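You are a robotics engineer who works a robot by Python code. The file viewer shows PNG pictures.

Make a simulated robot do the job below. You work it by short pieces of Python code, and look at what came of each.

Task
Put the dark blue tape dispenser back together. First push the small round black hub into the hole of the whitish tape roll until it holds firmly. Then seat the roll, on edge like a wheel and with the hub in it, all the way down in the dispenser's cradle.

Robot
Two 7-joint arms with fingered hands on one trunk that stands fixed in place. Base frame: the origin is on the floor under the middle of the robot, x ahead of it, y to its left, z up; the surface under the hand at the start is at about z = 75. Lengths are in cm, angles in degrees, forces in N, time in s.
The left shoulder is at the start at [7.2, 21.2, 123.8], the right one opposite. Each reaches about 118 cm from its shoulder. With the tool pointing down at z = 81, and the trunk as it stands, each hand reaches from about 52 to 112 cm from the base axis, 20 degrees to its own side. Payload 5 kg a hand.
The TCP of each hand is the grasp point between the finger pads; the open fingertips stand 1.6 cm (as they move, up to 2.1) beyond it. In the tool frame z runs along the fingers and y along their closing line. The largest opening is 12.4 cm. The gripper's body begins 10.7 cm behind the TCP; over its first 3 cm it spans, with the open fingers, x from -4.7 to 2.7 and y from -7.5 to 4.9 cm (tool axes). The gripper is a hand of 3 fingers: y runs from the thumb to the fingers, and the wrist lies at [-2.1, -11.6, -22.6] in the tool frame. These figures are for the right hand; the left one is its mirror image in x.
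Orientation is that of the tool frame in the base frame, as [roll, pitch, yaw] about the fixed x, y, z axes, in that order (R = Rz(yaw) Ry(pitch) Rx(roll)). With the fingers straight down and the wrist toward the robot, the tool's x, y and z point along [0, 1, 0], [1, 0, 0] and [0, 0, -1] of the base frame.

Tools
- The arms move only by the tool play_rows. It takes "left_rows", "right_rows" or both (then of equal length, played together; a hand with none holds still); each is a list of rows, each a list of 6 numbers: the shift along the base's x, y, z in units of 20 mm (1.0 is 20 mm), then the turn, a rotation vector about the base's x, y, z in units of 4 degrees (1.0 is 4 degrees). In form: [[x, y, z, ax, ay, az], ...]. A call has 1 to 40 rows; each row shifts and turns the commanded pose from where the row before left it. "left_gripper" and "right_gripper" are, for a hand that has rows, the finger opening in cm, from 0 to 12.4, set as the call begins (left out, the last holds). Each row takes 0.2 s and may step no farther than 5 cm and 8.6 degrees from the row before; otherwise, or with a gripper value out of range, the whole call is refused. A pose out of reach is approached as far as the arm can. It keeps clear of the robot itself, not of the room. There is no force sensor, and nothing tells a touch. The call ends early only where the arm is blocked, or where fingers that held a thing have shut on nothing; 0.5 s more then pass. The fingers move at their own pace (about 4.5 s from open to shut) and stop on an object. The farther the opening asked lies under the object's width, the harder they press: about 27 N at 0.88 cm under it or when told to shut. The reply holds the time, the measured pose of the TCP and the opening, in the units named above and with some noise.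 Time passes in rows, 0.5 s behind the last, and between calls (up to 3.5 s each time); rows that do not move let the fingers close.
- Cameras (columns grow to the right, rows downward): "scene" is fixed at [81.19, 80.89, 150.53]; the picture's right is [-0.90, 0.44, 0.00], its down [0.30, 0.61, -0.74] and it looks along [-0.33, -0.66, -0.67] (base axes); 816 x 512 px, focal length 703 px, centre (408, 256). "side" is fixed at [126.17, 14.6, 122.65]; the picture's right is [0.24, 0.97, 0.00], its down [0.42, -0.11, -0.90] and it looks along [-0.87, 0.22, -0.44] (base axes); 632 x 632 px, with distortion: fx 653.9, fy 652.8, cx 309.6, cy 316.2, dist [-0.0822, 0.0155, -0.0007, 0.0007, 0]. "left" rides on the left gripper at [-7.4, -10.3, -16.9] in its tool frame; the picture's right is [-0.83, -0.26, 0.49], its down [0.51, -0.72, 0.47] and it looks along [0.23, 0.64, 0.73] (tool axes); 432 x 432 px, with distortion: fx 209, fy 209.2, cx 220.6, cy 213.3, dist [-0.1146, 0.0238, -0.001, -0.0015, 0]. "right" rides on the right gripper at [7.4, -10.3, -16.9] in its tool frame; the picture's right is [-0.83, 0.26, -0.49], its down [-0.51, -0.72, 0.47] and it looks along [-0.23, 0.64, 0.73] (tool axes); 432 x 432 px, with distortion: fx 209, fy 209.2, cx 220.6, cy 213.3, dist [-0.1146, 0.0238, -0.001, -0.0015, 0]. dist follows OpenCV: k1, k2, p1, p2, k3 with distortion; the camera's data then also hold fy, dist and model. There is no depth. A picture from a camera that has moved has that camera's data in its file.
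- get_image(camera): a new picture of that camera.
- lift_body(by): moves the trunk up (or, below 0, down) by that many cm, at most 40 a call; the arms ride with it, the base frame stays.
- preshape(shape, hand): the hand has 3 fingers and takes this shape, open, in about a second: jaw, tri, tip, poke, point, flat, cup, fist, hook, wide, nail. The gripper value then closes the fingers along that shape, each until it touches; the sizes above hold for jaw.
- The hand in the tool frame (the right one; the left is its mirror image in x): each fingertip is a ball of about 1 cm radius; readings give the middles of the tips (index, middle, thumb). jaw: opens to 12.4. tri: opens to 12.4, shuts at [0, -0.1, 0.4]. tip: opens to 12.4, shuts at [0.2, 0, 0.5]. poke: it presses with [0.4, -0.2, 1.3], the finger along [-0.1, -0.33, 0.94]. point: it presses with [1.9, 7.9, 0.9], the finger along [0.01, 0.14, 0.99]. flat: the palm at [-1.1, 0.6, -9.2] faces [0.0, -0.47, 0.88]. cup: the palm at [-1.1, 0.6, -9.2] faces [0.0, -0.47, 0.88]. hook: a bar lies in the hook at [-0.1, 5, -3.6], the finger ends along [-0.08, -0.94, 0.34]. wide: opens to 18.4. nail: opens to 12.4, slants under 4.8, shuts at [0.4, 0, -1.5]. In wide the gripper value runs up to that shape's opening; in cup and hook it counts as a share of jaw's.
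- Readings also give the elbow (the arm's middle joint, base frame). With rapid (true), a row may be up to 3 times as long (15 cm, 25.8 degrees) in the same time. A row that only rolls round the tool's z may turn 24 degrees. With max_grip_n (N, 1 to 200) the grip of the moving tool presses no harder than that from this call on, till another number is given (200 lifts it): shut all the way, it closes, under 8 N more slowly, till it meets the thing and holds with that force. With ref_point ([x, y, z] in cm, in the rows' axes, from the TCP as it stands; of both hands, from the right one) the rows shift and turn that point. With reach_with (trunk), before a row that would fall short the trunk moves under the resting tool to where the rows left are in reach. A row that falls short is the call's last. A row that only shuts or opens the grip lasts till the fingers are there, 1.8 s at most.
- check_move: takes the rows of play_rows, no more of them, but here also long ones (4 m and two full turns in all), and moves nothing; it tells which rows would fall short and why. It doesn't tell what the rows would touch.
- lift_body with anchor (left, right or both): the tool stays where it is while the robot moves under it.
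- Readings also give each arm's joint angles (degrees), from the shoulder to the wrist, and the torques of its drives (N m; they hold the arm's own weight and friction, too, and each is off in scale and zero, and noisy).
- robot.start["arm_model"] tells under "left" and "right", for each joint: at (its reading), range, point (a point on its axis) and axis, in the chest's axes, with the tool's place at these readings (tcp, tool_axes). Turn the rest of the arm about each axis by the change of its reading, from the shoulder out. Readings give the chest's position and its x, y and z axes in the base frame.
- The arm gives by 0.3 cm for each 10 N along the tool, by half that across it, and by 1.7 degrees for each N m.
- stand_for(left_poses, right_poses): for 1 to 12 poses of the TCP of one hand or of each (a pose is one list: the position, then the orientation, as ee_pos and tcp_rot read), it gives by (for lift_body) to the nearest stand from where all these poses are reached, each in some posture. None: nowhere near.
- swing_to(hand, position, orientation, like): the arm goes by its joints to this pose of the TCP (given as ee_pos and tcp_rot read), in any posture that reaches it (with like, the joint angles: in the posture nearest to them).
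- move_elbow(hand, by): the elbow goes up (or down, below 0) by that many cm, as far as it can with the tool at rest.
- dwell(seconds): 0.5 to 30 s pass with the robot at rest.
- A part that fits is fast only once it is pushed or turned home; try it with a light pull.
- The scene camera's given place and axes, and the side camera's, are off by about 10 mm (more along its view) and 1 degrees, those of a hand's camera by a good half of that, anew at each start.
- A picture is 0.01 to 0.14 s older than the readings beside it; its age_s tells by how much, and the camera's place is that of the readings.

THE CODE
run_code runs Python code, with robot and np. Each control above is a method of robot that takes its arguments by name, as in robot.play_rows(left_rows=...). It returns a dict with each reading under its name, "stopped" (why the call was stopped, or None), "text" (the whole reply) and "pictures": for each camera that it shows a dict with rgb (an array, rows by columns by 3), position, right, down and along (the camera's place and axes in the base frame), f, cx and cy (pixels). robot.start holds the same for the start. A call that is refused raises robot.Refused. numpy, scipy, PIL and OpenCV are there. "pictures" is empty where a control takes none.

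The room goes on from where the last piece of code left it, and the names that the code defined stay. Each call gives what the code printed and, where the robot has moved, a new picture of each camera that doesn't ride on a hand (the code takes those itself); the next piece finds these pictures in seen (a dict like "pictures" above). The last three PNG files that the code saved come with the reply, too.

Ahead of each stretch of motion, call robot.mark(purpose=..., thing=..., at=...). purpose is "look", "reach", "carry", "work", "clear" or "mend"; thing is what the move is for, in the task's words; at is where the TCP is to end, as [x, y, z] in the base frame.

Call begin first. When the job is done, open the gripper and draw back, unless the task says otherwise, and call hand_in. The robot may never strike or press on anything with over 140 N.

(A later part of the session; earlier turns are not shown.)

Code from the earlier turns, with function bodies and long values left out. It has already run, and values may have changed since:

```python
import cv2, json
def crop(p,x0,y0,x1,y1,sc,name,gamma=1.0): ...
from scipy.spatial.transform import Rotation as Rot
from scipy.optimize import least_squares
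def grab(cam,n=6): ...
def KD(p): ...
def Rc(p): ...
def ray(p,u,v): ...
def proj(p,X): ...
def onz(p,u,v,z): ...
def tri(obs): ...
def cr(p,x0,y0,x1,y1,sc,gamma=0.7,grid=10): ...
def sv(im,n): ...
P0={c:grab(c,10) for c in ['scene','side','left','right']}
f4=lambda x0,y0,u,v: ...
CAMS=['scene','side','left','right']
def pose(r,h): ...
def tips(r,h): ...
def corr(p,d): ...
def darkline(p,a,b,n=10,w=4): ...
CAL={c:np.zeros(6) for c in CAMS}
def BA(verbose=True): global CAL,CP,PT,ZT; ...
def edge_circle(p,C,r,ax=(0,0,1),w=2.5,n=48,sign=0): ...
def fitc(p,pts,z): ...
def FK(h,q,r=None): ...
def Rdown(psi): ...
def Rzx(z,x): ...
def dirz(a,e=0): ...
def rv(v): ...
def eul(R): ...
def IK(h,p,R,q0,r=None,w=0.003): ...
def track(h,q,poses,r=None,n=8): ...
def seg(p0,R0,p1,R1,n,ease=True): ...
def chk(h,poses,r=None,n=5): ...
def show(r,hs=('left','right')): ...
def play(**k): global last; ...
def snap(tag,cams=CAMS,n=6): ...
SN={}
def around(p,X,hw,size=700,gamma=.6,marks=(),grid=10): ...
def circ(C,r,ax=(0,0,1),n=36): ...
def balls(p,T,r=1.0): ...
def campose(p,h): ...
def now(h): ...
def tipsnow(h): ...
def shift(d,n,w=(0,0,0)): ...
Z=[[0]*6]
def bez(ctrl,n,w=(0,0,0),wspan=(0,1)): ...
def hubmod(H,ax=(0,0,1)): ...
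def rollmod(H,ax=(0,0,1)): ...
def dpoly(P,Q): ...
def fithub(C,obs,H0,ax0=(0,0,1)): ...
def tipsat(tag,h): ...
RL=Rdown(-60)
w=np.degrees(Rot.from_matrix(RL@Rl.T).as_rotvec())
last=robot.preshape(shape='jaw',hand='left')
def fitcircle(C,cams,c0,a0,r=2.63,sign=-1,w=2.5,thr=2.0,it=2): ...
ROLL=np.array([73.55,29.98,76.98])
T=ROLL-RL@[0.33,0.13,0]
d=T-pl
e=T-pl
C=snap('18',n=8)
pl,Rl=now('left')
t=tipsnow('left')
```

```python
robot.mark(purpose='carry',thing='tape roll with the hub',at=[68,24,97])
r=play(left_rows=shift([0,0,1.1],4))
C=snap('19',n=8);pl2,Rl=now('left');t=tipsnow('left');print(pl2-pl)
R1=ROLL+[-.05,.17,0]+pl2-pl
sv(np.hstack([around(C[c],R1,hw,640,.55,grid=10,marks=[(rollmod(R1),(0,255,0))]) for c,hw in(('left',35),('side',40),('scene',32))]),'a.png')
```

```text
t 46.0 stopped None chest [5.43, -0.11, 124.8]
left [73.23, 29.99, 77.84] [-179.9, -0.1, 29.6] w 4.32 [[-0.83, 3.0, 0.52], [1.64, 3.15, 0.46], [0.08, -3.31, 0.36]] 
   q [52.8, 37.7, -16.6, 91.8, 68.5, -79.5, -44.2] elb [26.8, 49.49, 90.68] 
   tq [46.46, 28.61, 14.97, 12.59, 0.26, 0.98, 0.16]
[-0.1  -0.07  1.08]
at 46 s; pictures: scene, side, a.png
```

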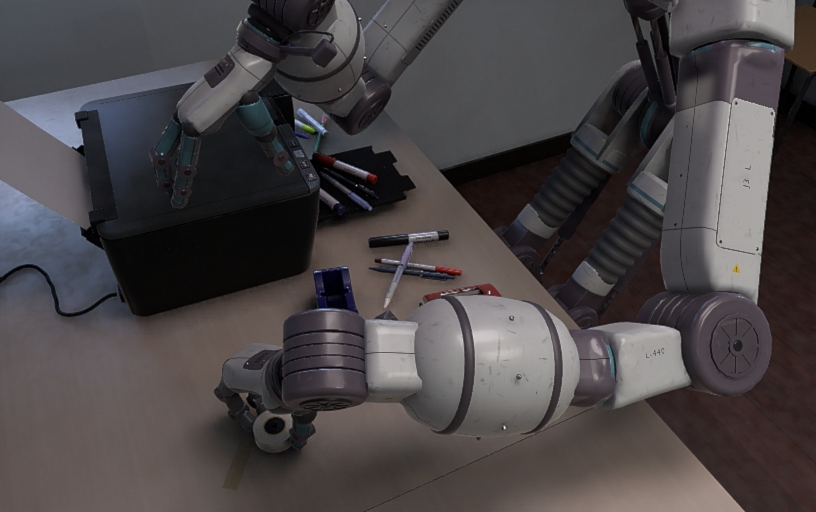

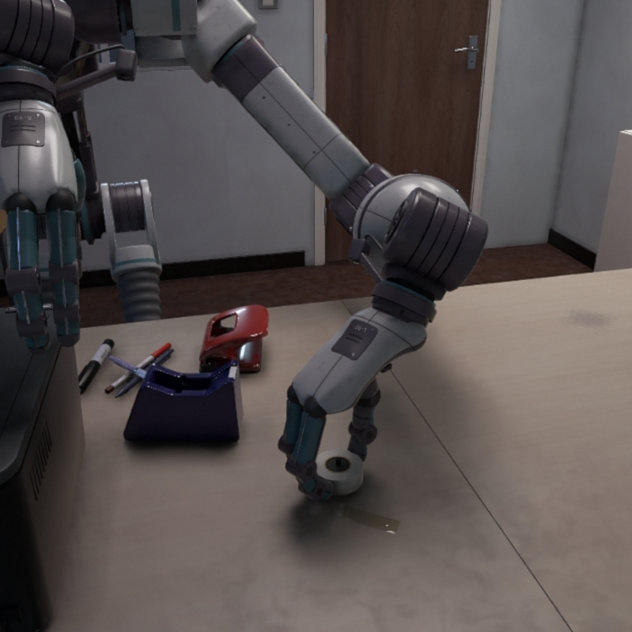

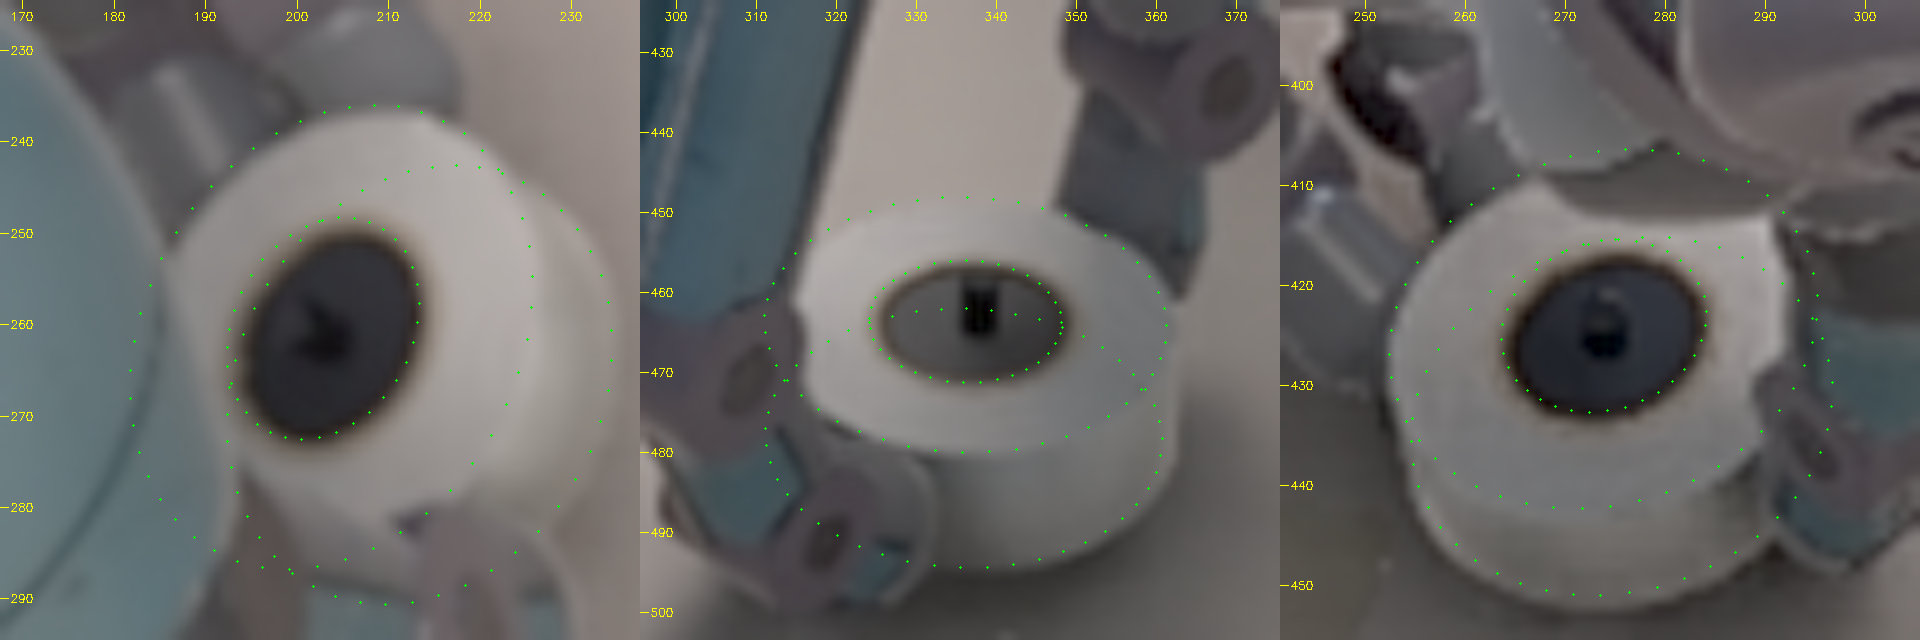

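```python
C=snap('19',n=16)
C18={c:corr(p,CAL[c]) for c,p in SN['18'][0].items()}
X=np.array([73.45,30.1,78.0])
sv(np.vstack([np.hstack([around(Q[c],X,hw,560,.5,grid=5) for c,hw in(('left',18),('side',16),('scene',14))]) for Q in (C18,C)]),'a.png')
R1,a1=fitcircle(C,['left','side','scene'],R1,[0,0,1],r=1.3,sign=1,w=1.8)
```

```text
circle [73.39 29.59 76.79] [-0.031, -0.013, 0.999] {'left': 39, 'side': 18, 'scene': 66} [-0.14  0.15 -0.02  0.13  0.15 -0.31]
at 46 s; pictures: a.png
```

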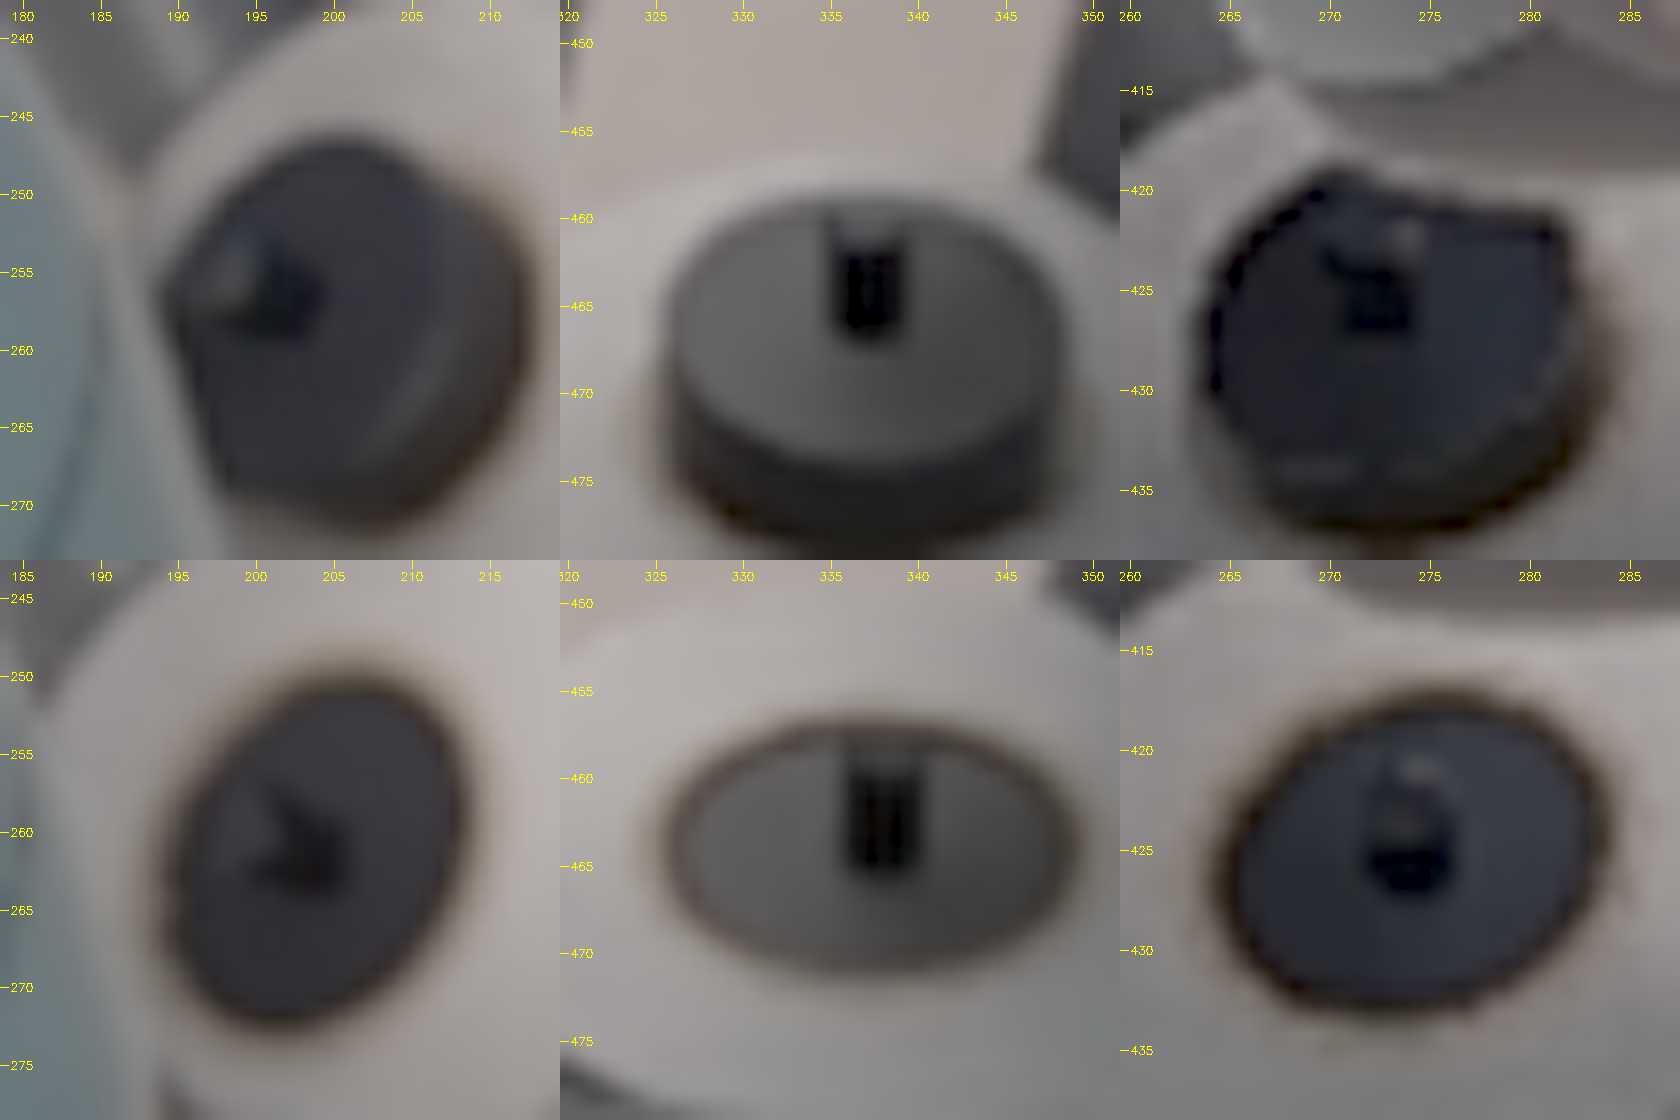

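```python
print('hub before',tri([(C18['side'],337.1,466.0),(C18['scene'],272.5,425.7),(C18['left'],197.8,257.2)]))
print('hub now',tri([(C['side'],338.0,464.6),(C['scene'],273.9,425.6),(C['left'],204.2,261.8)]))
R1=tri([(C['side'],337.4,463.7),(C['scene'],274,425.1),(C['left'],203.7,261.3)]);print('roll now',R1);R1=R1[0]
```

```text
hub before (array([73.57, 30.11, 77.83]), [0.03, 0.06, 0.05])
hub now (array([73.4 , 30.21, 77.87]), [0.07, 0.07, 0.08])
roll now (array([73.38, 30.18, 77.96]), [0.05, 0.06, 0.06])
at 46 s; pictures: none, as the robot has not moved
```

```python
r=play(left_rows=shift([0,0,0.6],3))
C=snap('20',n=10);pl3,Rl=now('left');print(pl3-pl2)
R2=R1+pl3-pl2
sv(np.hstack([around(C[c],R2,hw,640,.5,grid=5) for c,hw in(('left',30),('side',40),('scene',30))]),'a.png')
```

```text
t 47.0 stopped None chest [5.43, -0.11, 124.8]
left [73.21, 30.09, 78.22] [-179.9, -0.1, 29.6] w 4.33 [[-0.83, 3.0, 0.52], [1.64, 3.15, 0.46], [0.08, -3.31, 0.36]] 
   q [53.2, 37.9, -16.5, 92.0, 68.7, -79.9, -43.9] elb [26.95, 49.76, 90.69] 
   tq [45.36, 28.36, 13.75, 12.71, 0.31, 0.89, 0.15]
[0.16 0.24 0.63]
at 47 s; pictures: scene, side, a.png
```

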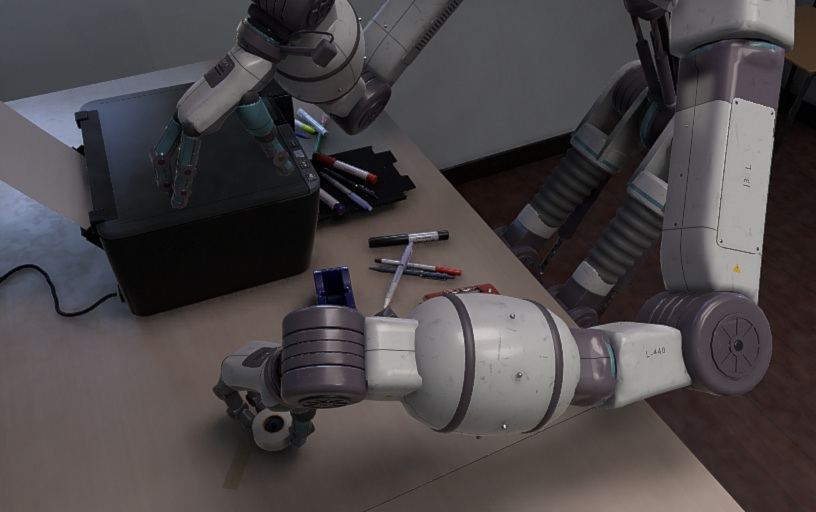

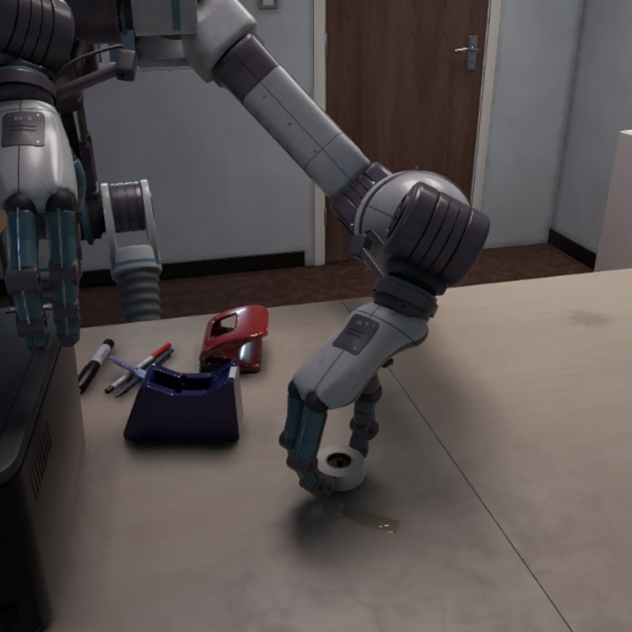

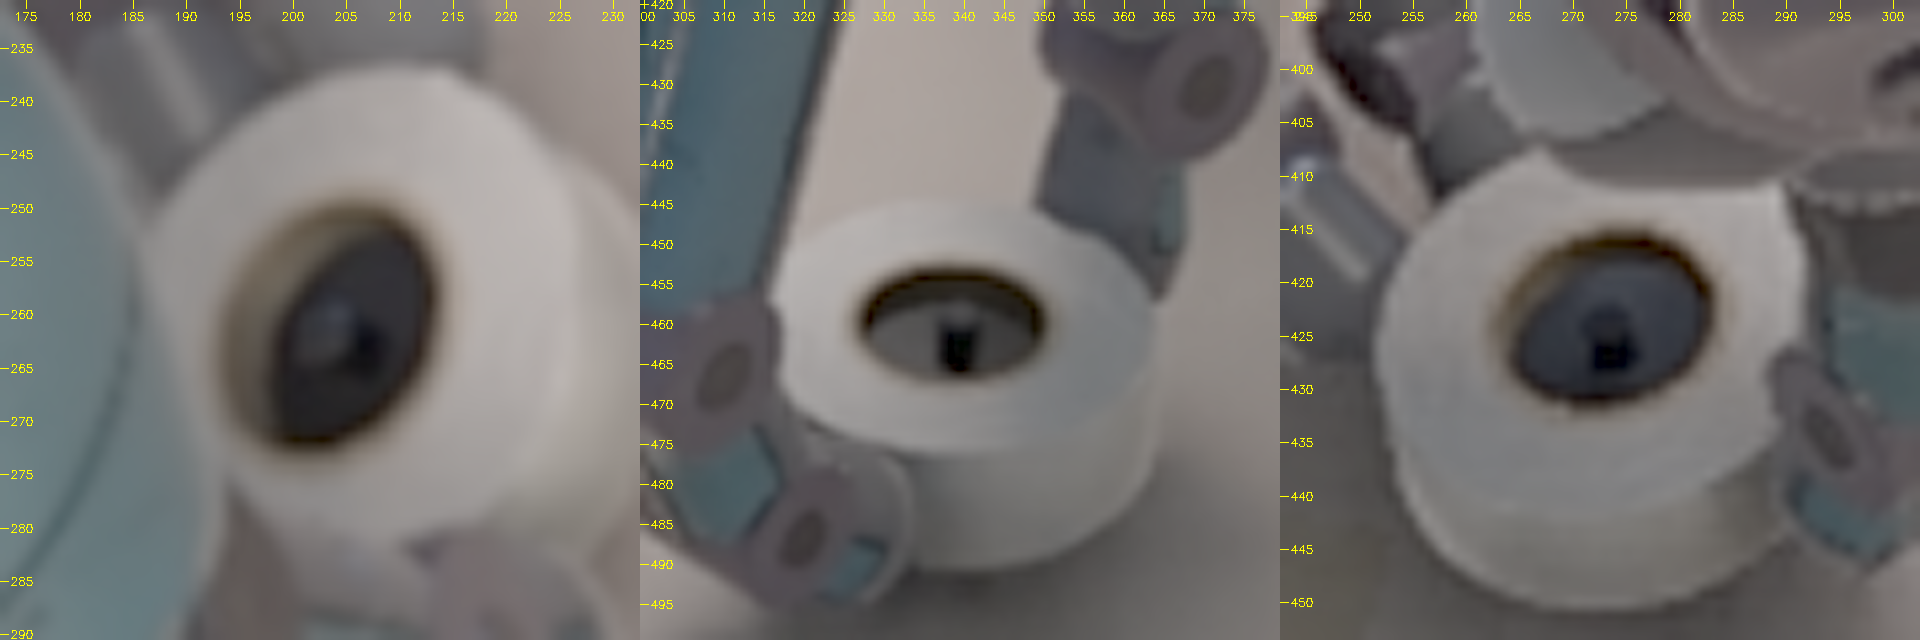

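```python
robot.mark(purpose='work',thing='black hub into the tape roll',at=[73.15,30.1,77.3])
r=play(left_rows=shift([0,0,-1.0],8))
C=snap('21',n=10);pl4,Rl=now('left');print(pl4,pl4-pl2)
R2=R1+pl4-pl2
sv(np.hstack([around(C[c],R2,hw,640,.5,grid=5) for c,hw in(('left',30),('side',40),('scene',30))]),'a.png')
```

```text
t 48.8 stopped None chest [5.42, -0.11, 124.8]
left [73.4, 30.01, 77.46] [-179.9, -0.1, 29.6] w 4.33 [[-0.83, 3.0, 0.52], [1.64, 3.15, 0.46], [0.08, -3.31, 0.36]] 
   q [52.8, 37.6, -16.7, 91.4, 68.5, -79.2, -44.5] elb [26.49, 49.51, 90.42] 
   tq [46.45, 28.48, 14.29, 11.66, 0.25, 1.14, 0.1]
[73.12 29.94 77.39] [ 0.16  0.01 -0.32]
at 49 s; pictures: scene, side, a.png
```

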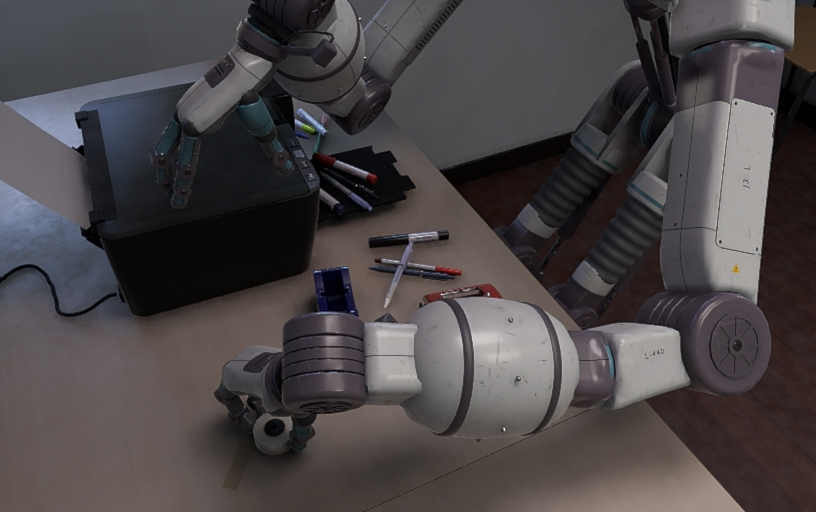

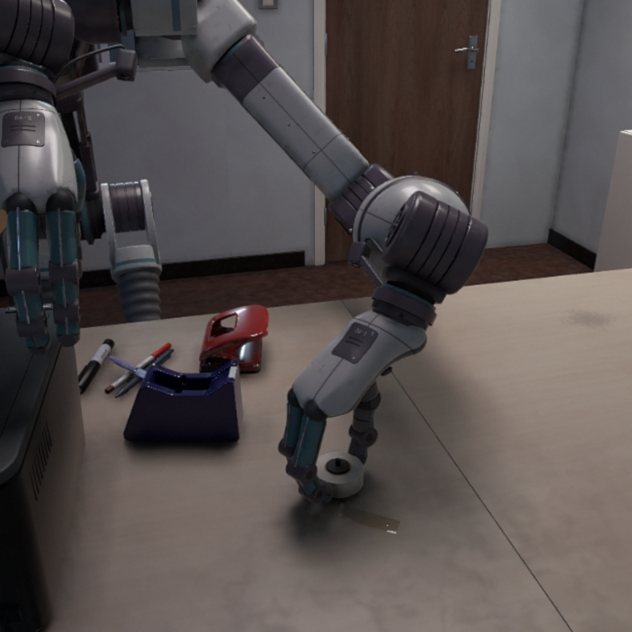

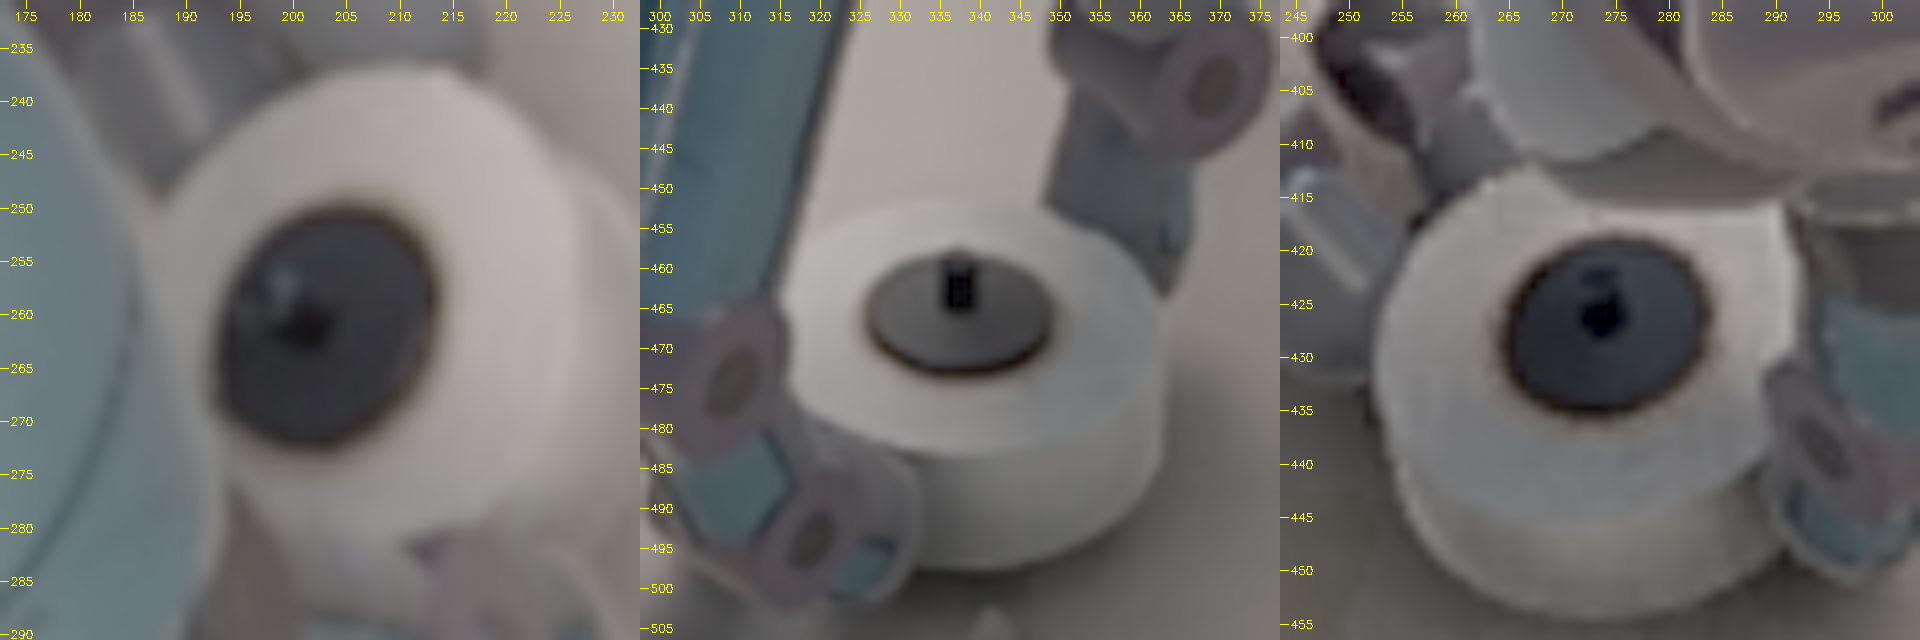

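```python
def chain(pts,step=1.0):
    out=[]
    for a,b in zip(pts[:-1],pts[1:]):
        a,b=np.array(a,float),np.array(b,float);n=max(2,int(np.linalg.norm(a[:3]-b[:3])/step)+1);out+=list(np.linspace(a,b,n))
    return np.array(out)
def handsph(h,w):
    y=w/2+1.0;f=np.clip((y-1)/6.1,0,1);L=lambda a,b:a+(b-a)*f
    S=[chain([(.8,y,.45,1),(1,y+L(1.7,.4),L(.1,-1.3),1.3),(1.4,L(4.6,7.2),L(-2.4,-4),1.4),(1.5,4.2,-9,1.4)]),
       chain([(-1.6,y,.45,1),(-1.8,y+L(1.7,.8),L(.2,-1),1.3),(-2.3,L(5,7.9),L(-2,-3.7),1.4),(-2.2,4.4,-9,1.4)]),
       chain([(0,-y,.3,1.05),(.2,-y+L(-1,.4),-1.8,1.45),(.5,L(-3.6,-5.8),-5.5,1.5),(1,L(-4,-4.8),-9,2.1),(1,-4,-11.5,2)])]
    for x in(1.1,-.8,-2.7):S.append(chain([(x,3,-10,1.8),(x-.3,-3,-13.5,2.1),(-2.1+(x+.8)*.4,-7,-16.5,2.7)]))
    S.append(chain([(-2.1,-8,-18,3.5),(-2.1,-11.6,-22.6,5.3)]));S.append(chain([(7.6,-11,-17.7,2.0),(6,-10.5,-18,1),(0,-8,-18,1)]))
    S=np.vstack(S)
    if h=='left':S[:,0]*=-1
    return S
def world(h,p,R,w,q=None,r=None):
    S=handsph(h,w);S[:,:3]=p+S[:,:3]@R.T
    if q is None:return S
    P=FK(h,q,r)[2];W,E=P[5],P[4];dd=(E-W)/np.linalg.norm(E-W)
    A=chain([(*W,4.5),(*(W+dd*8),4.8),(*(W+dd*14),7.3),(*(W+dd*19),7),(*(W+dd*25),4.5),(*E,4),(*P[3],5.5),(*P[2],5.5)],2)
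    return np.vstack([S,A])
def boxd(S,lo,hi):return (np.linalg.norm(np.maximum(0,np.maximum(np.array(lo)-S[:,:3],S[:,:3]-np.array(hi))),axis=1)-S[:,3]).min()
def env(S):return dict(printer=boxd(S,(56.5,-40,75),(88,4.2,93)),tray=boxd(S,(36,-30,75),(57,0,81)),disp=boxd(S,(55,8,75),(63.5,22.3,83.6)),punch=boxd(S,(38,17,75),(51,29,83)),table=boxd(S,(27.5,-60,70),(140,120,75.1)))
def gap(A,B):return (np.linalg.norm(A[:,None,:3]-B[None,:,:3],axis=2)-A[:,None,3]-B[None,:,3]).min()
pl,Rl=now('left');SL=world('left',pl,Rl,4.4,last['left_joint angles'],last);pr,Rr=now('right');SR=world('right',pr,Rr,12.4,last['right_joint angles'],last)
def drawS(p,Ss):
    im=cr(p,0,0,p['rgb'].shape[1],p['rgb'].shape[0],1.5,.6,0)
    for S in Ss:
        uv=proj(p,S[:,:3]);z=(S[:,:3]-p['position'])@p['along']
        for (a,b),zz,rr in zip(uv,z,S[:,3]):
            if zz>5 and abs(a)<2000 and abs(b)<2000:cv2.circle(im,(int(a*1.5),int(b*1.5)),int(1.5*p['f']*rr/zz),(0,255,0),1)
    return im
sv(drawS(C['scene'],[SL[::2],SR[::2]]),'a.png');sv(drawS(C['side'],[SL[::2],SR[::2]]),'b.png')
TH=np.array([73.5,30.2,79.7]);res=[]
for azz in (15,30,45,60):
  for el in (-35,-45,-55):
    for roll in (0,20,40,60):
        z=dirz(azz,el);y=dirz(azz-90);R=np.c_[np.cross(y,z),y,z]@rv([0,0,-roll]);p=TH-R@[0,-7.17,.2]
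        S=world('right',p,R,12.4);g=gap(S,SL)
        if g<0:continue
        q,e=IK('right',p,R,np.array(last['right_joint angles']),last);S=world('right',p,R,12.4,q,last)
        print(azz,el,roll,'gap %.1f %.1f'%(g,gap(S,SL)),'e %.1f'%e,q.round(),FK('right',q,last)[2][3].round(),{k:round(float(v),1) for k,v in env(S).items()})
```

```text
15 -35 0 gap 0.8 0.8 e 0.0 [ 55. -12. -57.  78. -45. -94. 144.] [31. -8. 84.] {'printer': 8.3, 'tray': -1.5, 'disp': -1.1, 'punch': -2.6, 'table': 2.1}
15 -35 60 gap 0.8 0.8 e 0.0 [ 66.  -1. -73.  83. -50. -76. 108.] [ 38. -17.  87.] {'printer': 2.7, 'tray': 0.7, 'disp': 0.1, 'punch': -0.8, 'table': 3.5}
15 -45 0 gap 0.8 0.8 e 0.0 [ 57. -15. -53.  78. -41. -99. 135.] [31. -6. 85.] {'printer': 7.9, 'tray': -0.2, 'disp': 1.1, 'punch': -0.5, 'table': 2.3}
30 -35 0 gap 1.2 1.2 e 0.0 [ 52.  -9. -53.  84. -42. -79. 133.] [ 29. -11.  82.] {'printer': 5.9, 'tray': -2.6, 'disp': -0.4, 'punch': -1.4, 'table': 1.7}
30 -35 20 gap 1.1 1.1 e 0.0 [ 56.  -4. -58.  85. -45. -73. 124.] [ 32. -15.  83.] {'printer': 4.1, 'tray': -2.6, 'disp': 0.8, 'punch': -0.4, 'table': 2.5}
30 -35 40 gap 0.8 0.8 e 0.0 [ 59.  -0. -63.  86. -47. -65. 114.] [ 34. -18.  84.] {'printer': 2.2, 'tray': -2.1, 'disp': 0.1, 'punch': 0.4, 'table': 3.5}
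30 -35 60 gap 0.8 0.8 e 0.0 [ 62.   2. -66.  86. -49. -55. 102.] [ 35. -20.  85.] {'printer': 0.5, 'tray': -1.5, 'disp': -0.7, 'punch': 1.0, 'table': 3.5}
30 -45 0 gap 0.2 0.2 e 0.0 [ 54. -11. -50.  83. -37. -86. 123.] [30. -9. 84.] {'printer': 5.5, 'tray': -1.3, 'disp': 1.8, 'punch': 0.0, 'table': 2.3}
45 -35 0 gap 0.1 0.1 e 0.0 [ 48.  -9. -44.  87. -36. -62. 116.] [ 26. -12.  81.] {'printer': 3.5, 'tray': -3.2, 'disp': 0.4, 'punch': 1.0, 'table': 0.5}
45 -35 20 gap 0.1 0.1 e 0.0 [ 50.  -5. -47.  87. -39. -52. 106.] [ 28. -14.  81.] {'printer': 2.2, 'tray': -3.7, 'disp': 0.3, 'punch': 1.8, 'table': 0.4}
45 -35 40 gap 0.1 0.1 e 0.0 [ 49.  -5. -45.  87. -41. -38.  91.] [ 27. -15.  81.] {'printer': 1.6, 'tray': -4.2, 'disp': -0.4, 'punch': 2.1, 'table': 0.1}
45 -35 60 gap 0.3 0.3 e 0.0 [ 43. -11. -34.  87. -24. -19.  47.] [ 23. -10.  80.] {'printer': 2.5, 'tray': -4.1, 'disp': -0.9, 'punch': 2.2, 'table': 0.1}
at 49 s; pictures: a.png, b.png
```

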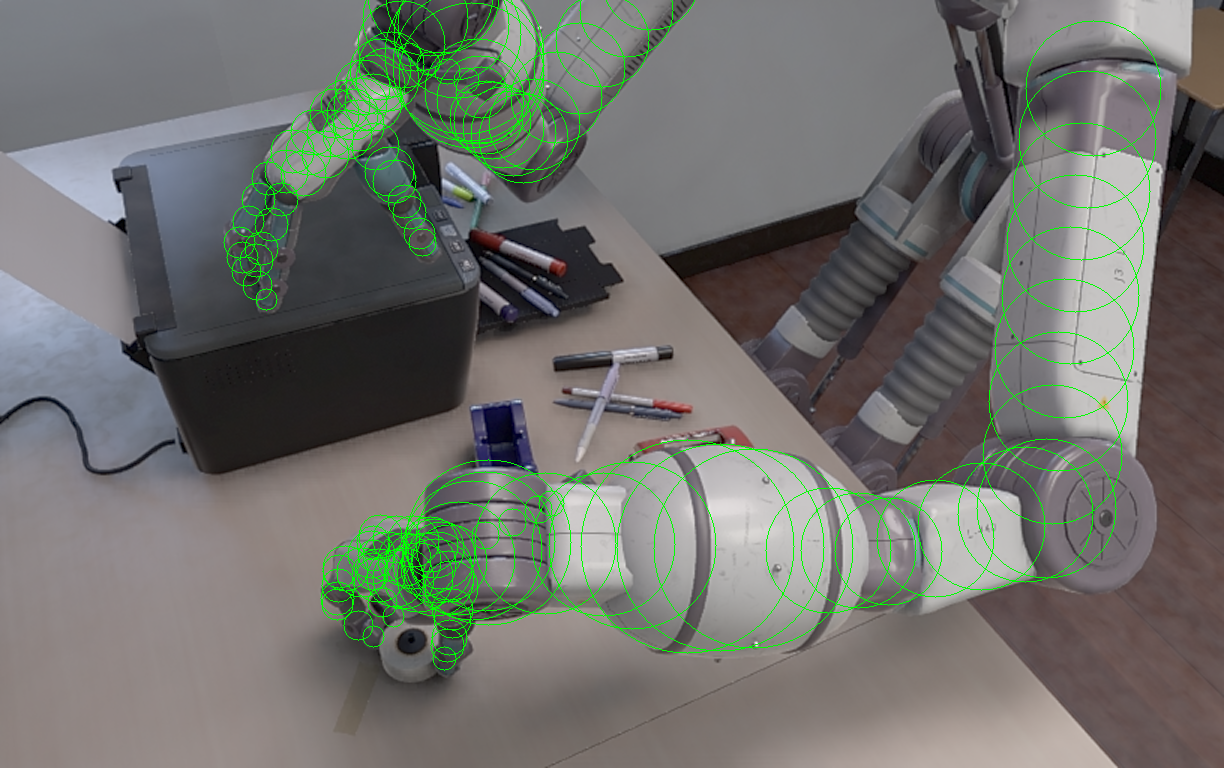

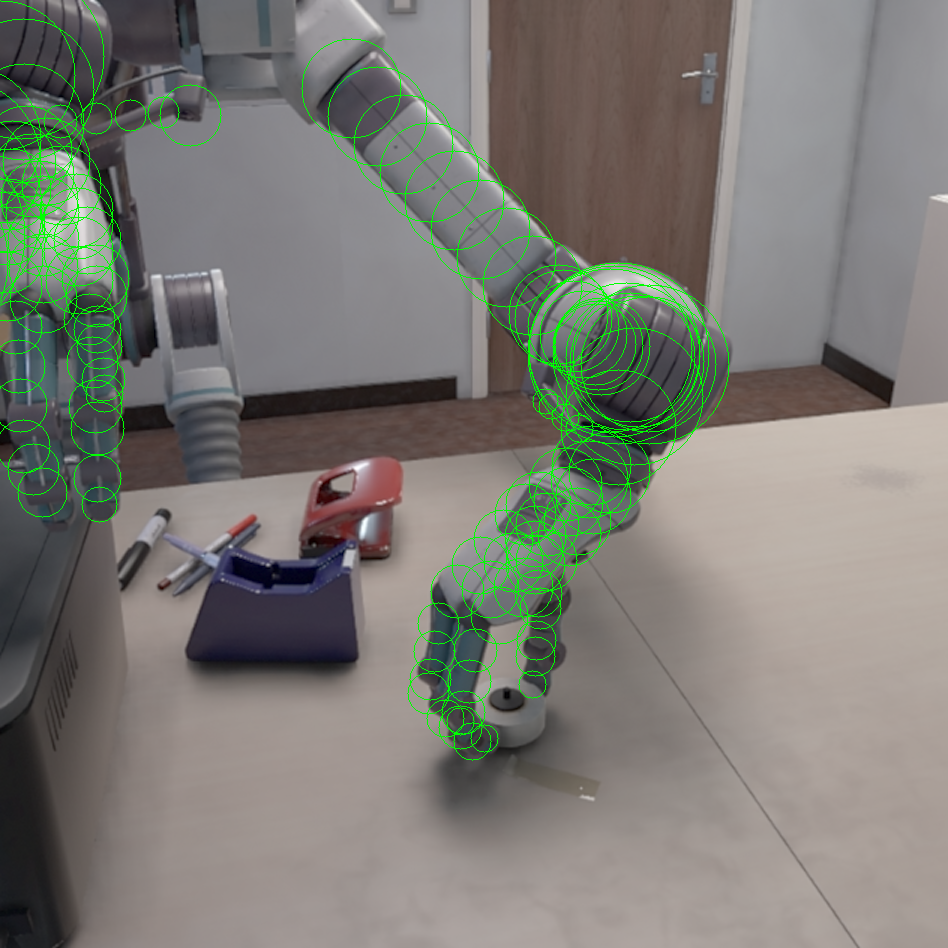

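```python
robot.mark(purpose='work',thing='black hub into the tape roll',at=[75.6,26.7,79.3])
r=play(left_rows=shift([0,0,-0.72],3))
r=play(left_rows=Z,left_gripper=6.0)
pl,Rl=now('left');PIN=np.array([73.52,30.17,78.62]);T=PIN+[0,0,1.05+.45]-Rl@[-0.03,-4.05,0.39];d=T-pl
r=play(left_rows=bez([[0,0,0],[0,0,4.3],d*[.3,.3,0]+[0,0,4.6],d],9))
C=snap('22',n=8);t=tipsnow('left');print(t)
sv(np.hstack([around(C[c],PIN,hw,640,.5,grid=5,marks=[(balls(C[c],t,1.05),(0,255,0)),(hubmod(PIN-[0,0,.83]),(255,0,0))]) for c,hw in(('left',40),('side',40),('scene',32))]),'a.png')
```

```text
t 49.7 stopped None chest [5.41, -0.11, 124.8]
left [73.19, 29.92, 76.78] [180.0, -0.1, 29.6] w 4.34 [[-0.83, 3.0, 0.52], [1.64, 3.15, 0.46], [0.08, -3.31, 0.36]] 
   q [52.4, 37.5, -16.7, 91.0, 68.4, -78.7, -45.0] elb [26.73, 49.62, 90.54] 
   tq [44.9, 28.3, 14.47, 11.89, 0.02, 0.79, 0.13]
t 51.2 stopped None chest [5.42, -0.11, 124.8]
left [73.28, 29.82, 76.71] [-179.9, -0.1, 29.6] w 6.01 [[-0.89, 3.99, 0.46], [1.56, 3.91, 0.57], [0.0, -4.1, 0.34]] 
   q [52.4, 37.5, -16.8, 91.0, 68.3, -78.7, -45.0] elb [26.76, 49.33, 90.18] 
   tq [45.1, 28.71, 13.8, 12.36, 0.12, 1.08, 0.22]
t 53.5 stopped None chest [5.43, -0.1, 124.8]
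left [75.73, 26.55, 80.37] [-179.9, 0.0, 29.6] w 5.99 [[-0.96, 3.96, 0.47], [1.56, 3.91, 0.57], [0.0, -4.1, 0.34]] 
   q [57.8, 35.1, -19.2, 90.5, 66.7, -81.1, -41.2] elb [30.22, 47.75, 91.23] 
   tq [48.55, 24.3, 14.05, 12.98, 0.08, 1.26, 0.22]
[[76.8  22.63 79.96]
 [78.96 23.93 79.86]
 [73.64 30.11 80.09]]
at 54 s; pictures: scene, side, a.png
```

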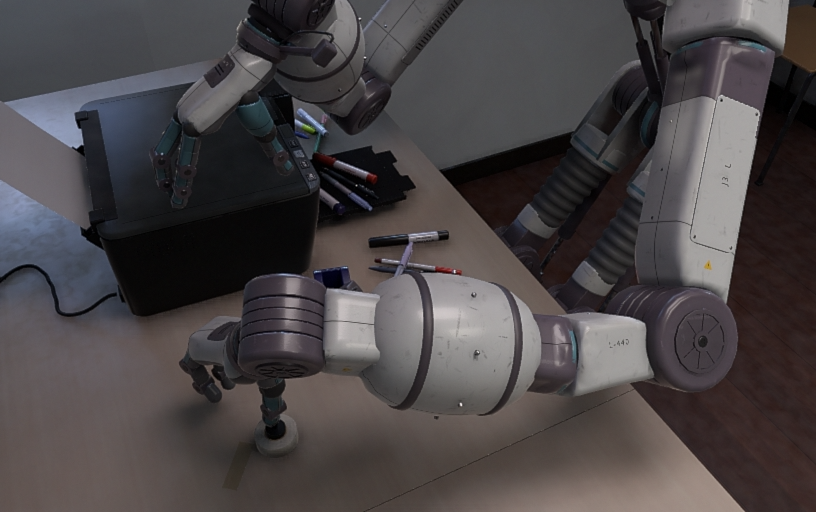

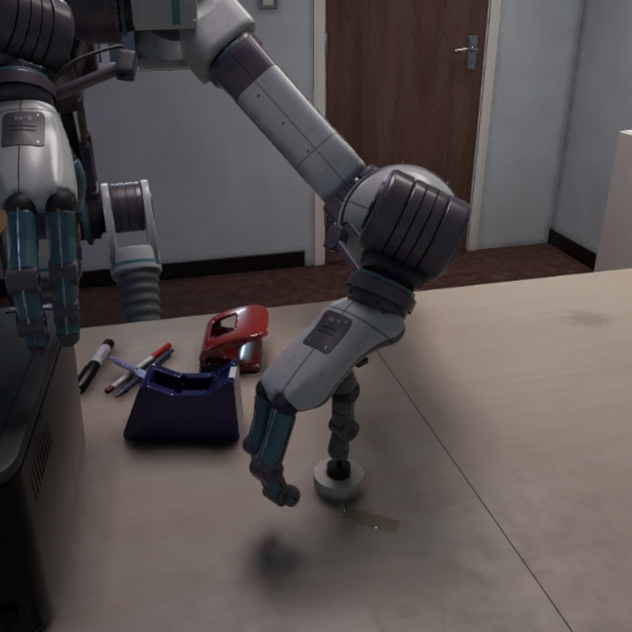

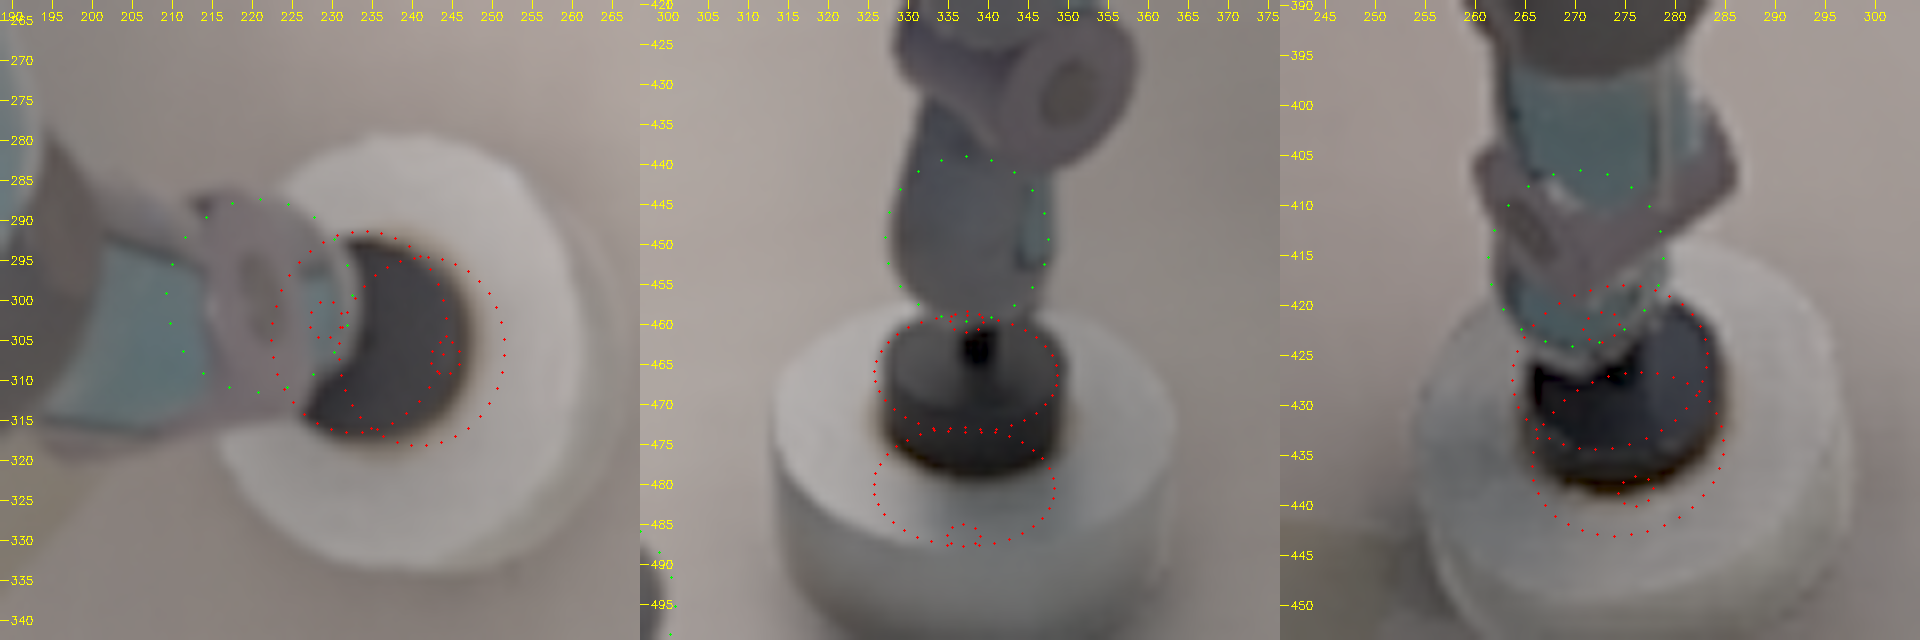

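```python
def force(h,r1,r0):
    q=np.array(r1[h+'_joint angles']);p,R,_=FK(h,q,r1);J=np.array([(FK(h,q+np.eye(7)[i]*.1,r1)[0]-p)/np.radians(.1)/100 for i in range(7)])
    dt=np.array(r1[h+'_joint torques'])-np.array(r0[h+'_joint torques']);W=1/np.array([1.2,1.2,.7,.6,.2,.2,.2])
    return -np.linalg.lstsq(J*W[:,None],dt*W,rcond=None)[0]
r0=last
r=play(left_rows=shift([-.25,.17,-.3],2)+shift([0,0,-.8],5)+Z*2);print('F',force('left',r,r0))
C=snap('23',n=8);t=tipsnow('left');print(t);PIN=np.array([73.36,30.33,78.62])
sv(np.hstack([around(C[c],PIN-[0,0,1],hw,640,.5,grid=5,marks=[(balls(C[c],t,1.05),(0,255,0)),(hubmod(PIN-[0,0,.83]),(255,0,0))]) for c,hw in(('left',40),('side',40),('scene',32))]),'a.png')
```

```text
t 55.6 stopped None chest [5.39, 0.04, 124.77]
left [75.5, 26.63, 79.91] [-179.1, -0.2, 29.9] w 6.03 [[-0.96, 3.96, 0.47], [1.56, 3.91, 0.57], [0.07, -4.1, 0.32]] 
   q [57.5, 35.2, -19.5, 90.5, 66.3, -81.0, -41.2] elb [30.18, 47.57, 91.21] 
   tq [39.21, 23.34, 9.96, 8.16, -0.45, 0.4, 0.08]
F [ 0.46  1.09 12.09]
[[76.44 22.93 79.36]
 [78.6  24.23 79.27]
 [73.33 30.44 79.63]]
at 56 s; pictures: scene, side, a.png
```

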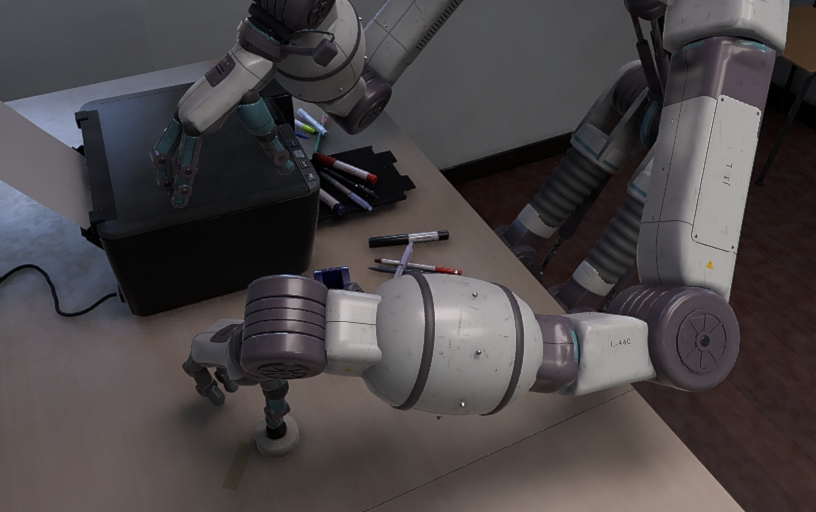

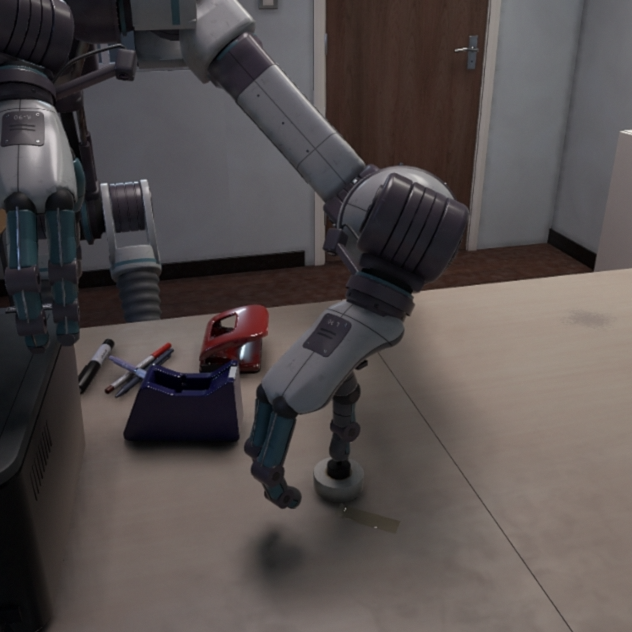

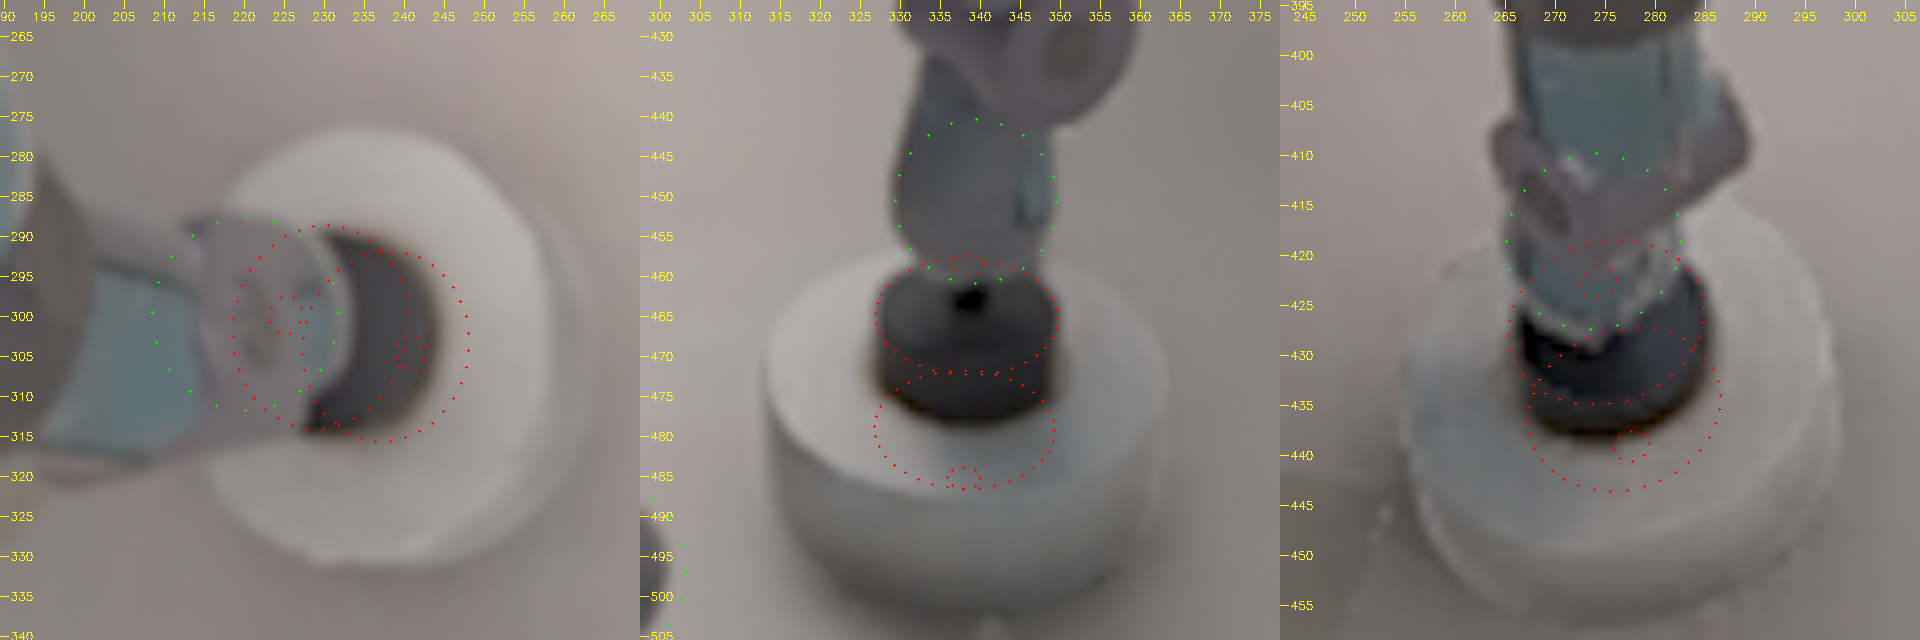

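```python
r=play(left_rows=shift([.15,-.1,-1.0],5)+Z*2);print('F',force('left',r,r0))
C=snap('24',n=8);t=tipsnow('left');print(t)
sv(np.hstack([around(C[c],PIN-[0,0,1],hw,640,.5,grid=5,marks=[(balls(C[c],t,1.05),(0,255,0)),(hubmod(PIN-[0,0,.83]),(255,0,0))]) for c,hw in(('left',40),('side',40),('scene',32))]),'a.png')
```

```text
t 57.2 stopped None chest [5.2, -0.18, 124.84]
left [75.53, 26.69, 79.88] [-178.3, -0.5, 29.8] w 6.13 [[-0.96, 3.96, 0.47], [1.56, 3.91, 0.57], [-0.03, -4.11, 0.47]] 
   q [58.1, 35.0, -20.2, 90.2, 65.4, -81.3, -40.7] elb [30.78, 47.76, 91.14] 
   tq [24.75, 21.22, 2.93, 2.97, -1.04, -0.11, -0.15]
F [-1.02  5.06 30.34]
[[76.65 22.83 79.24]
 [78.81 24.13 79.16]
 [73.44 30.28 79.49]]
at 57 s; pictures: scene, side, a.png
```

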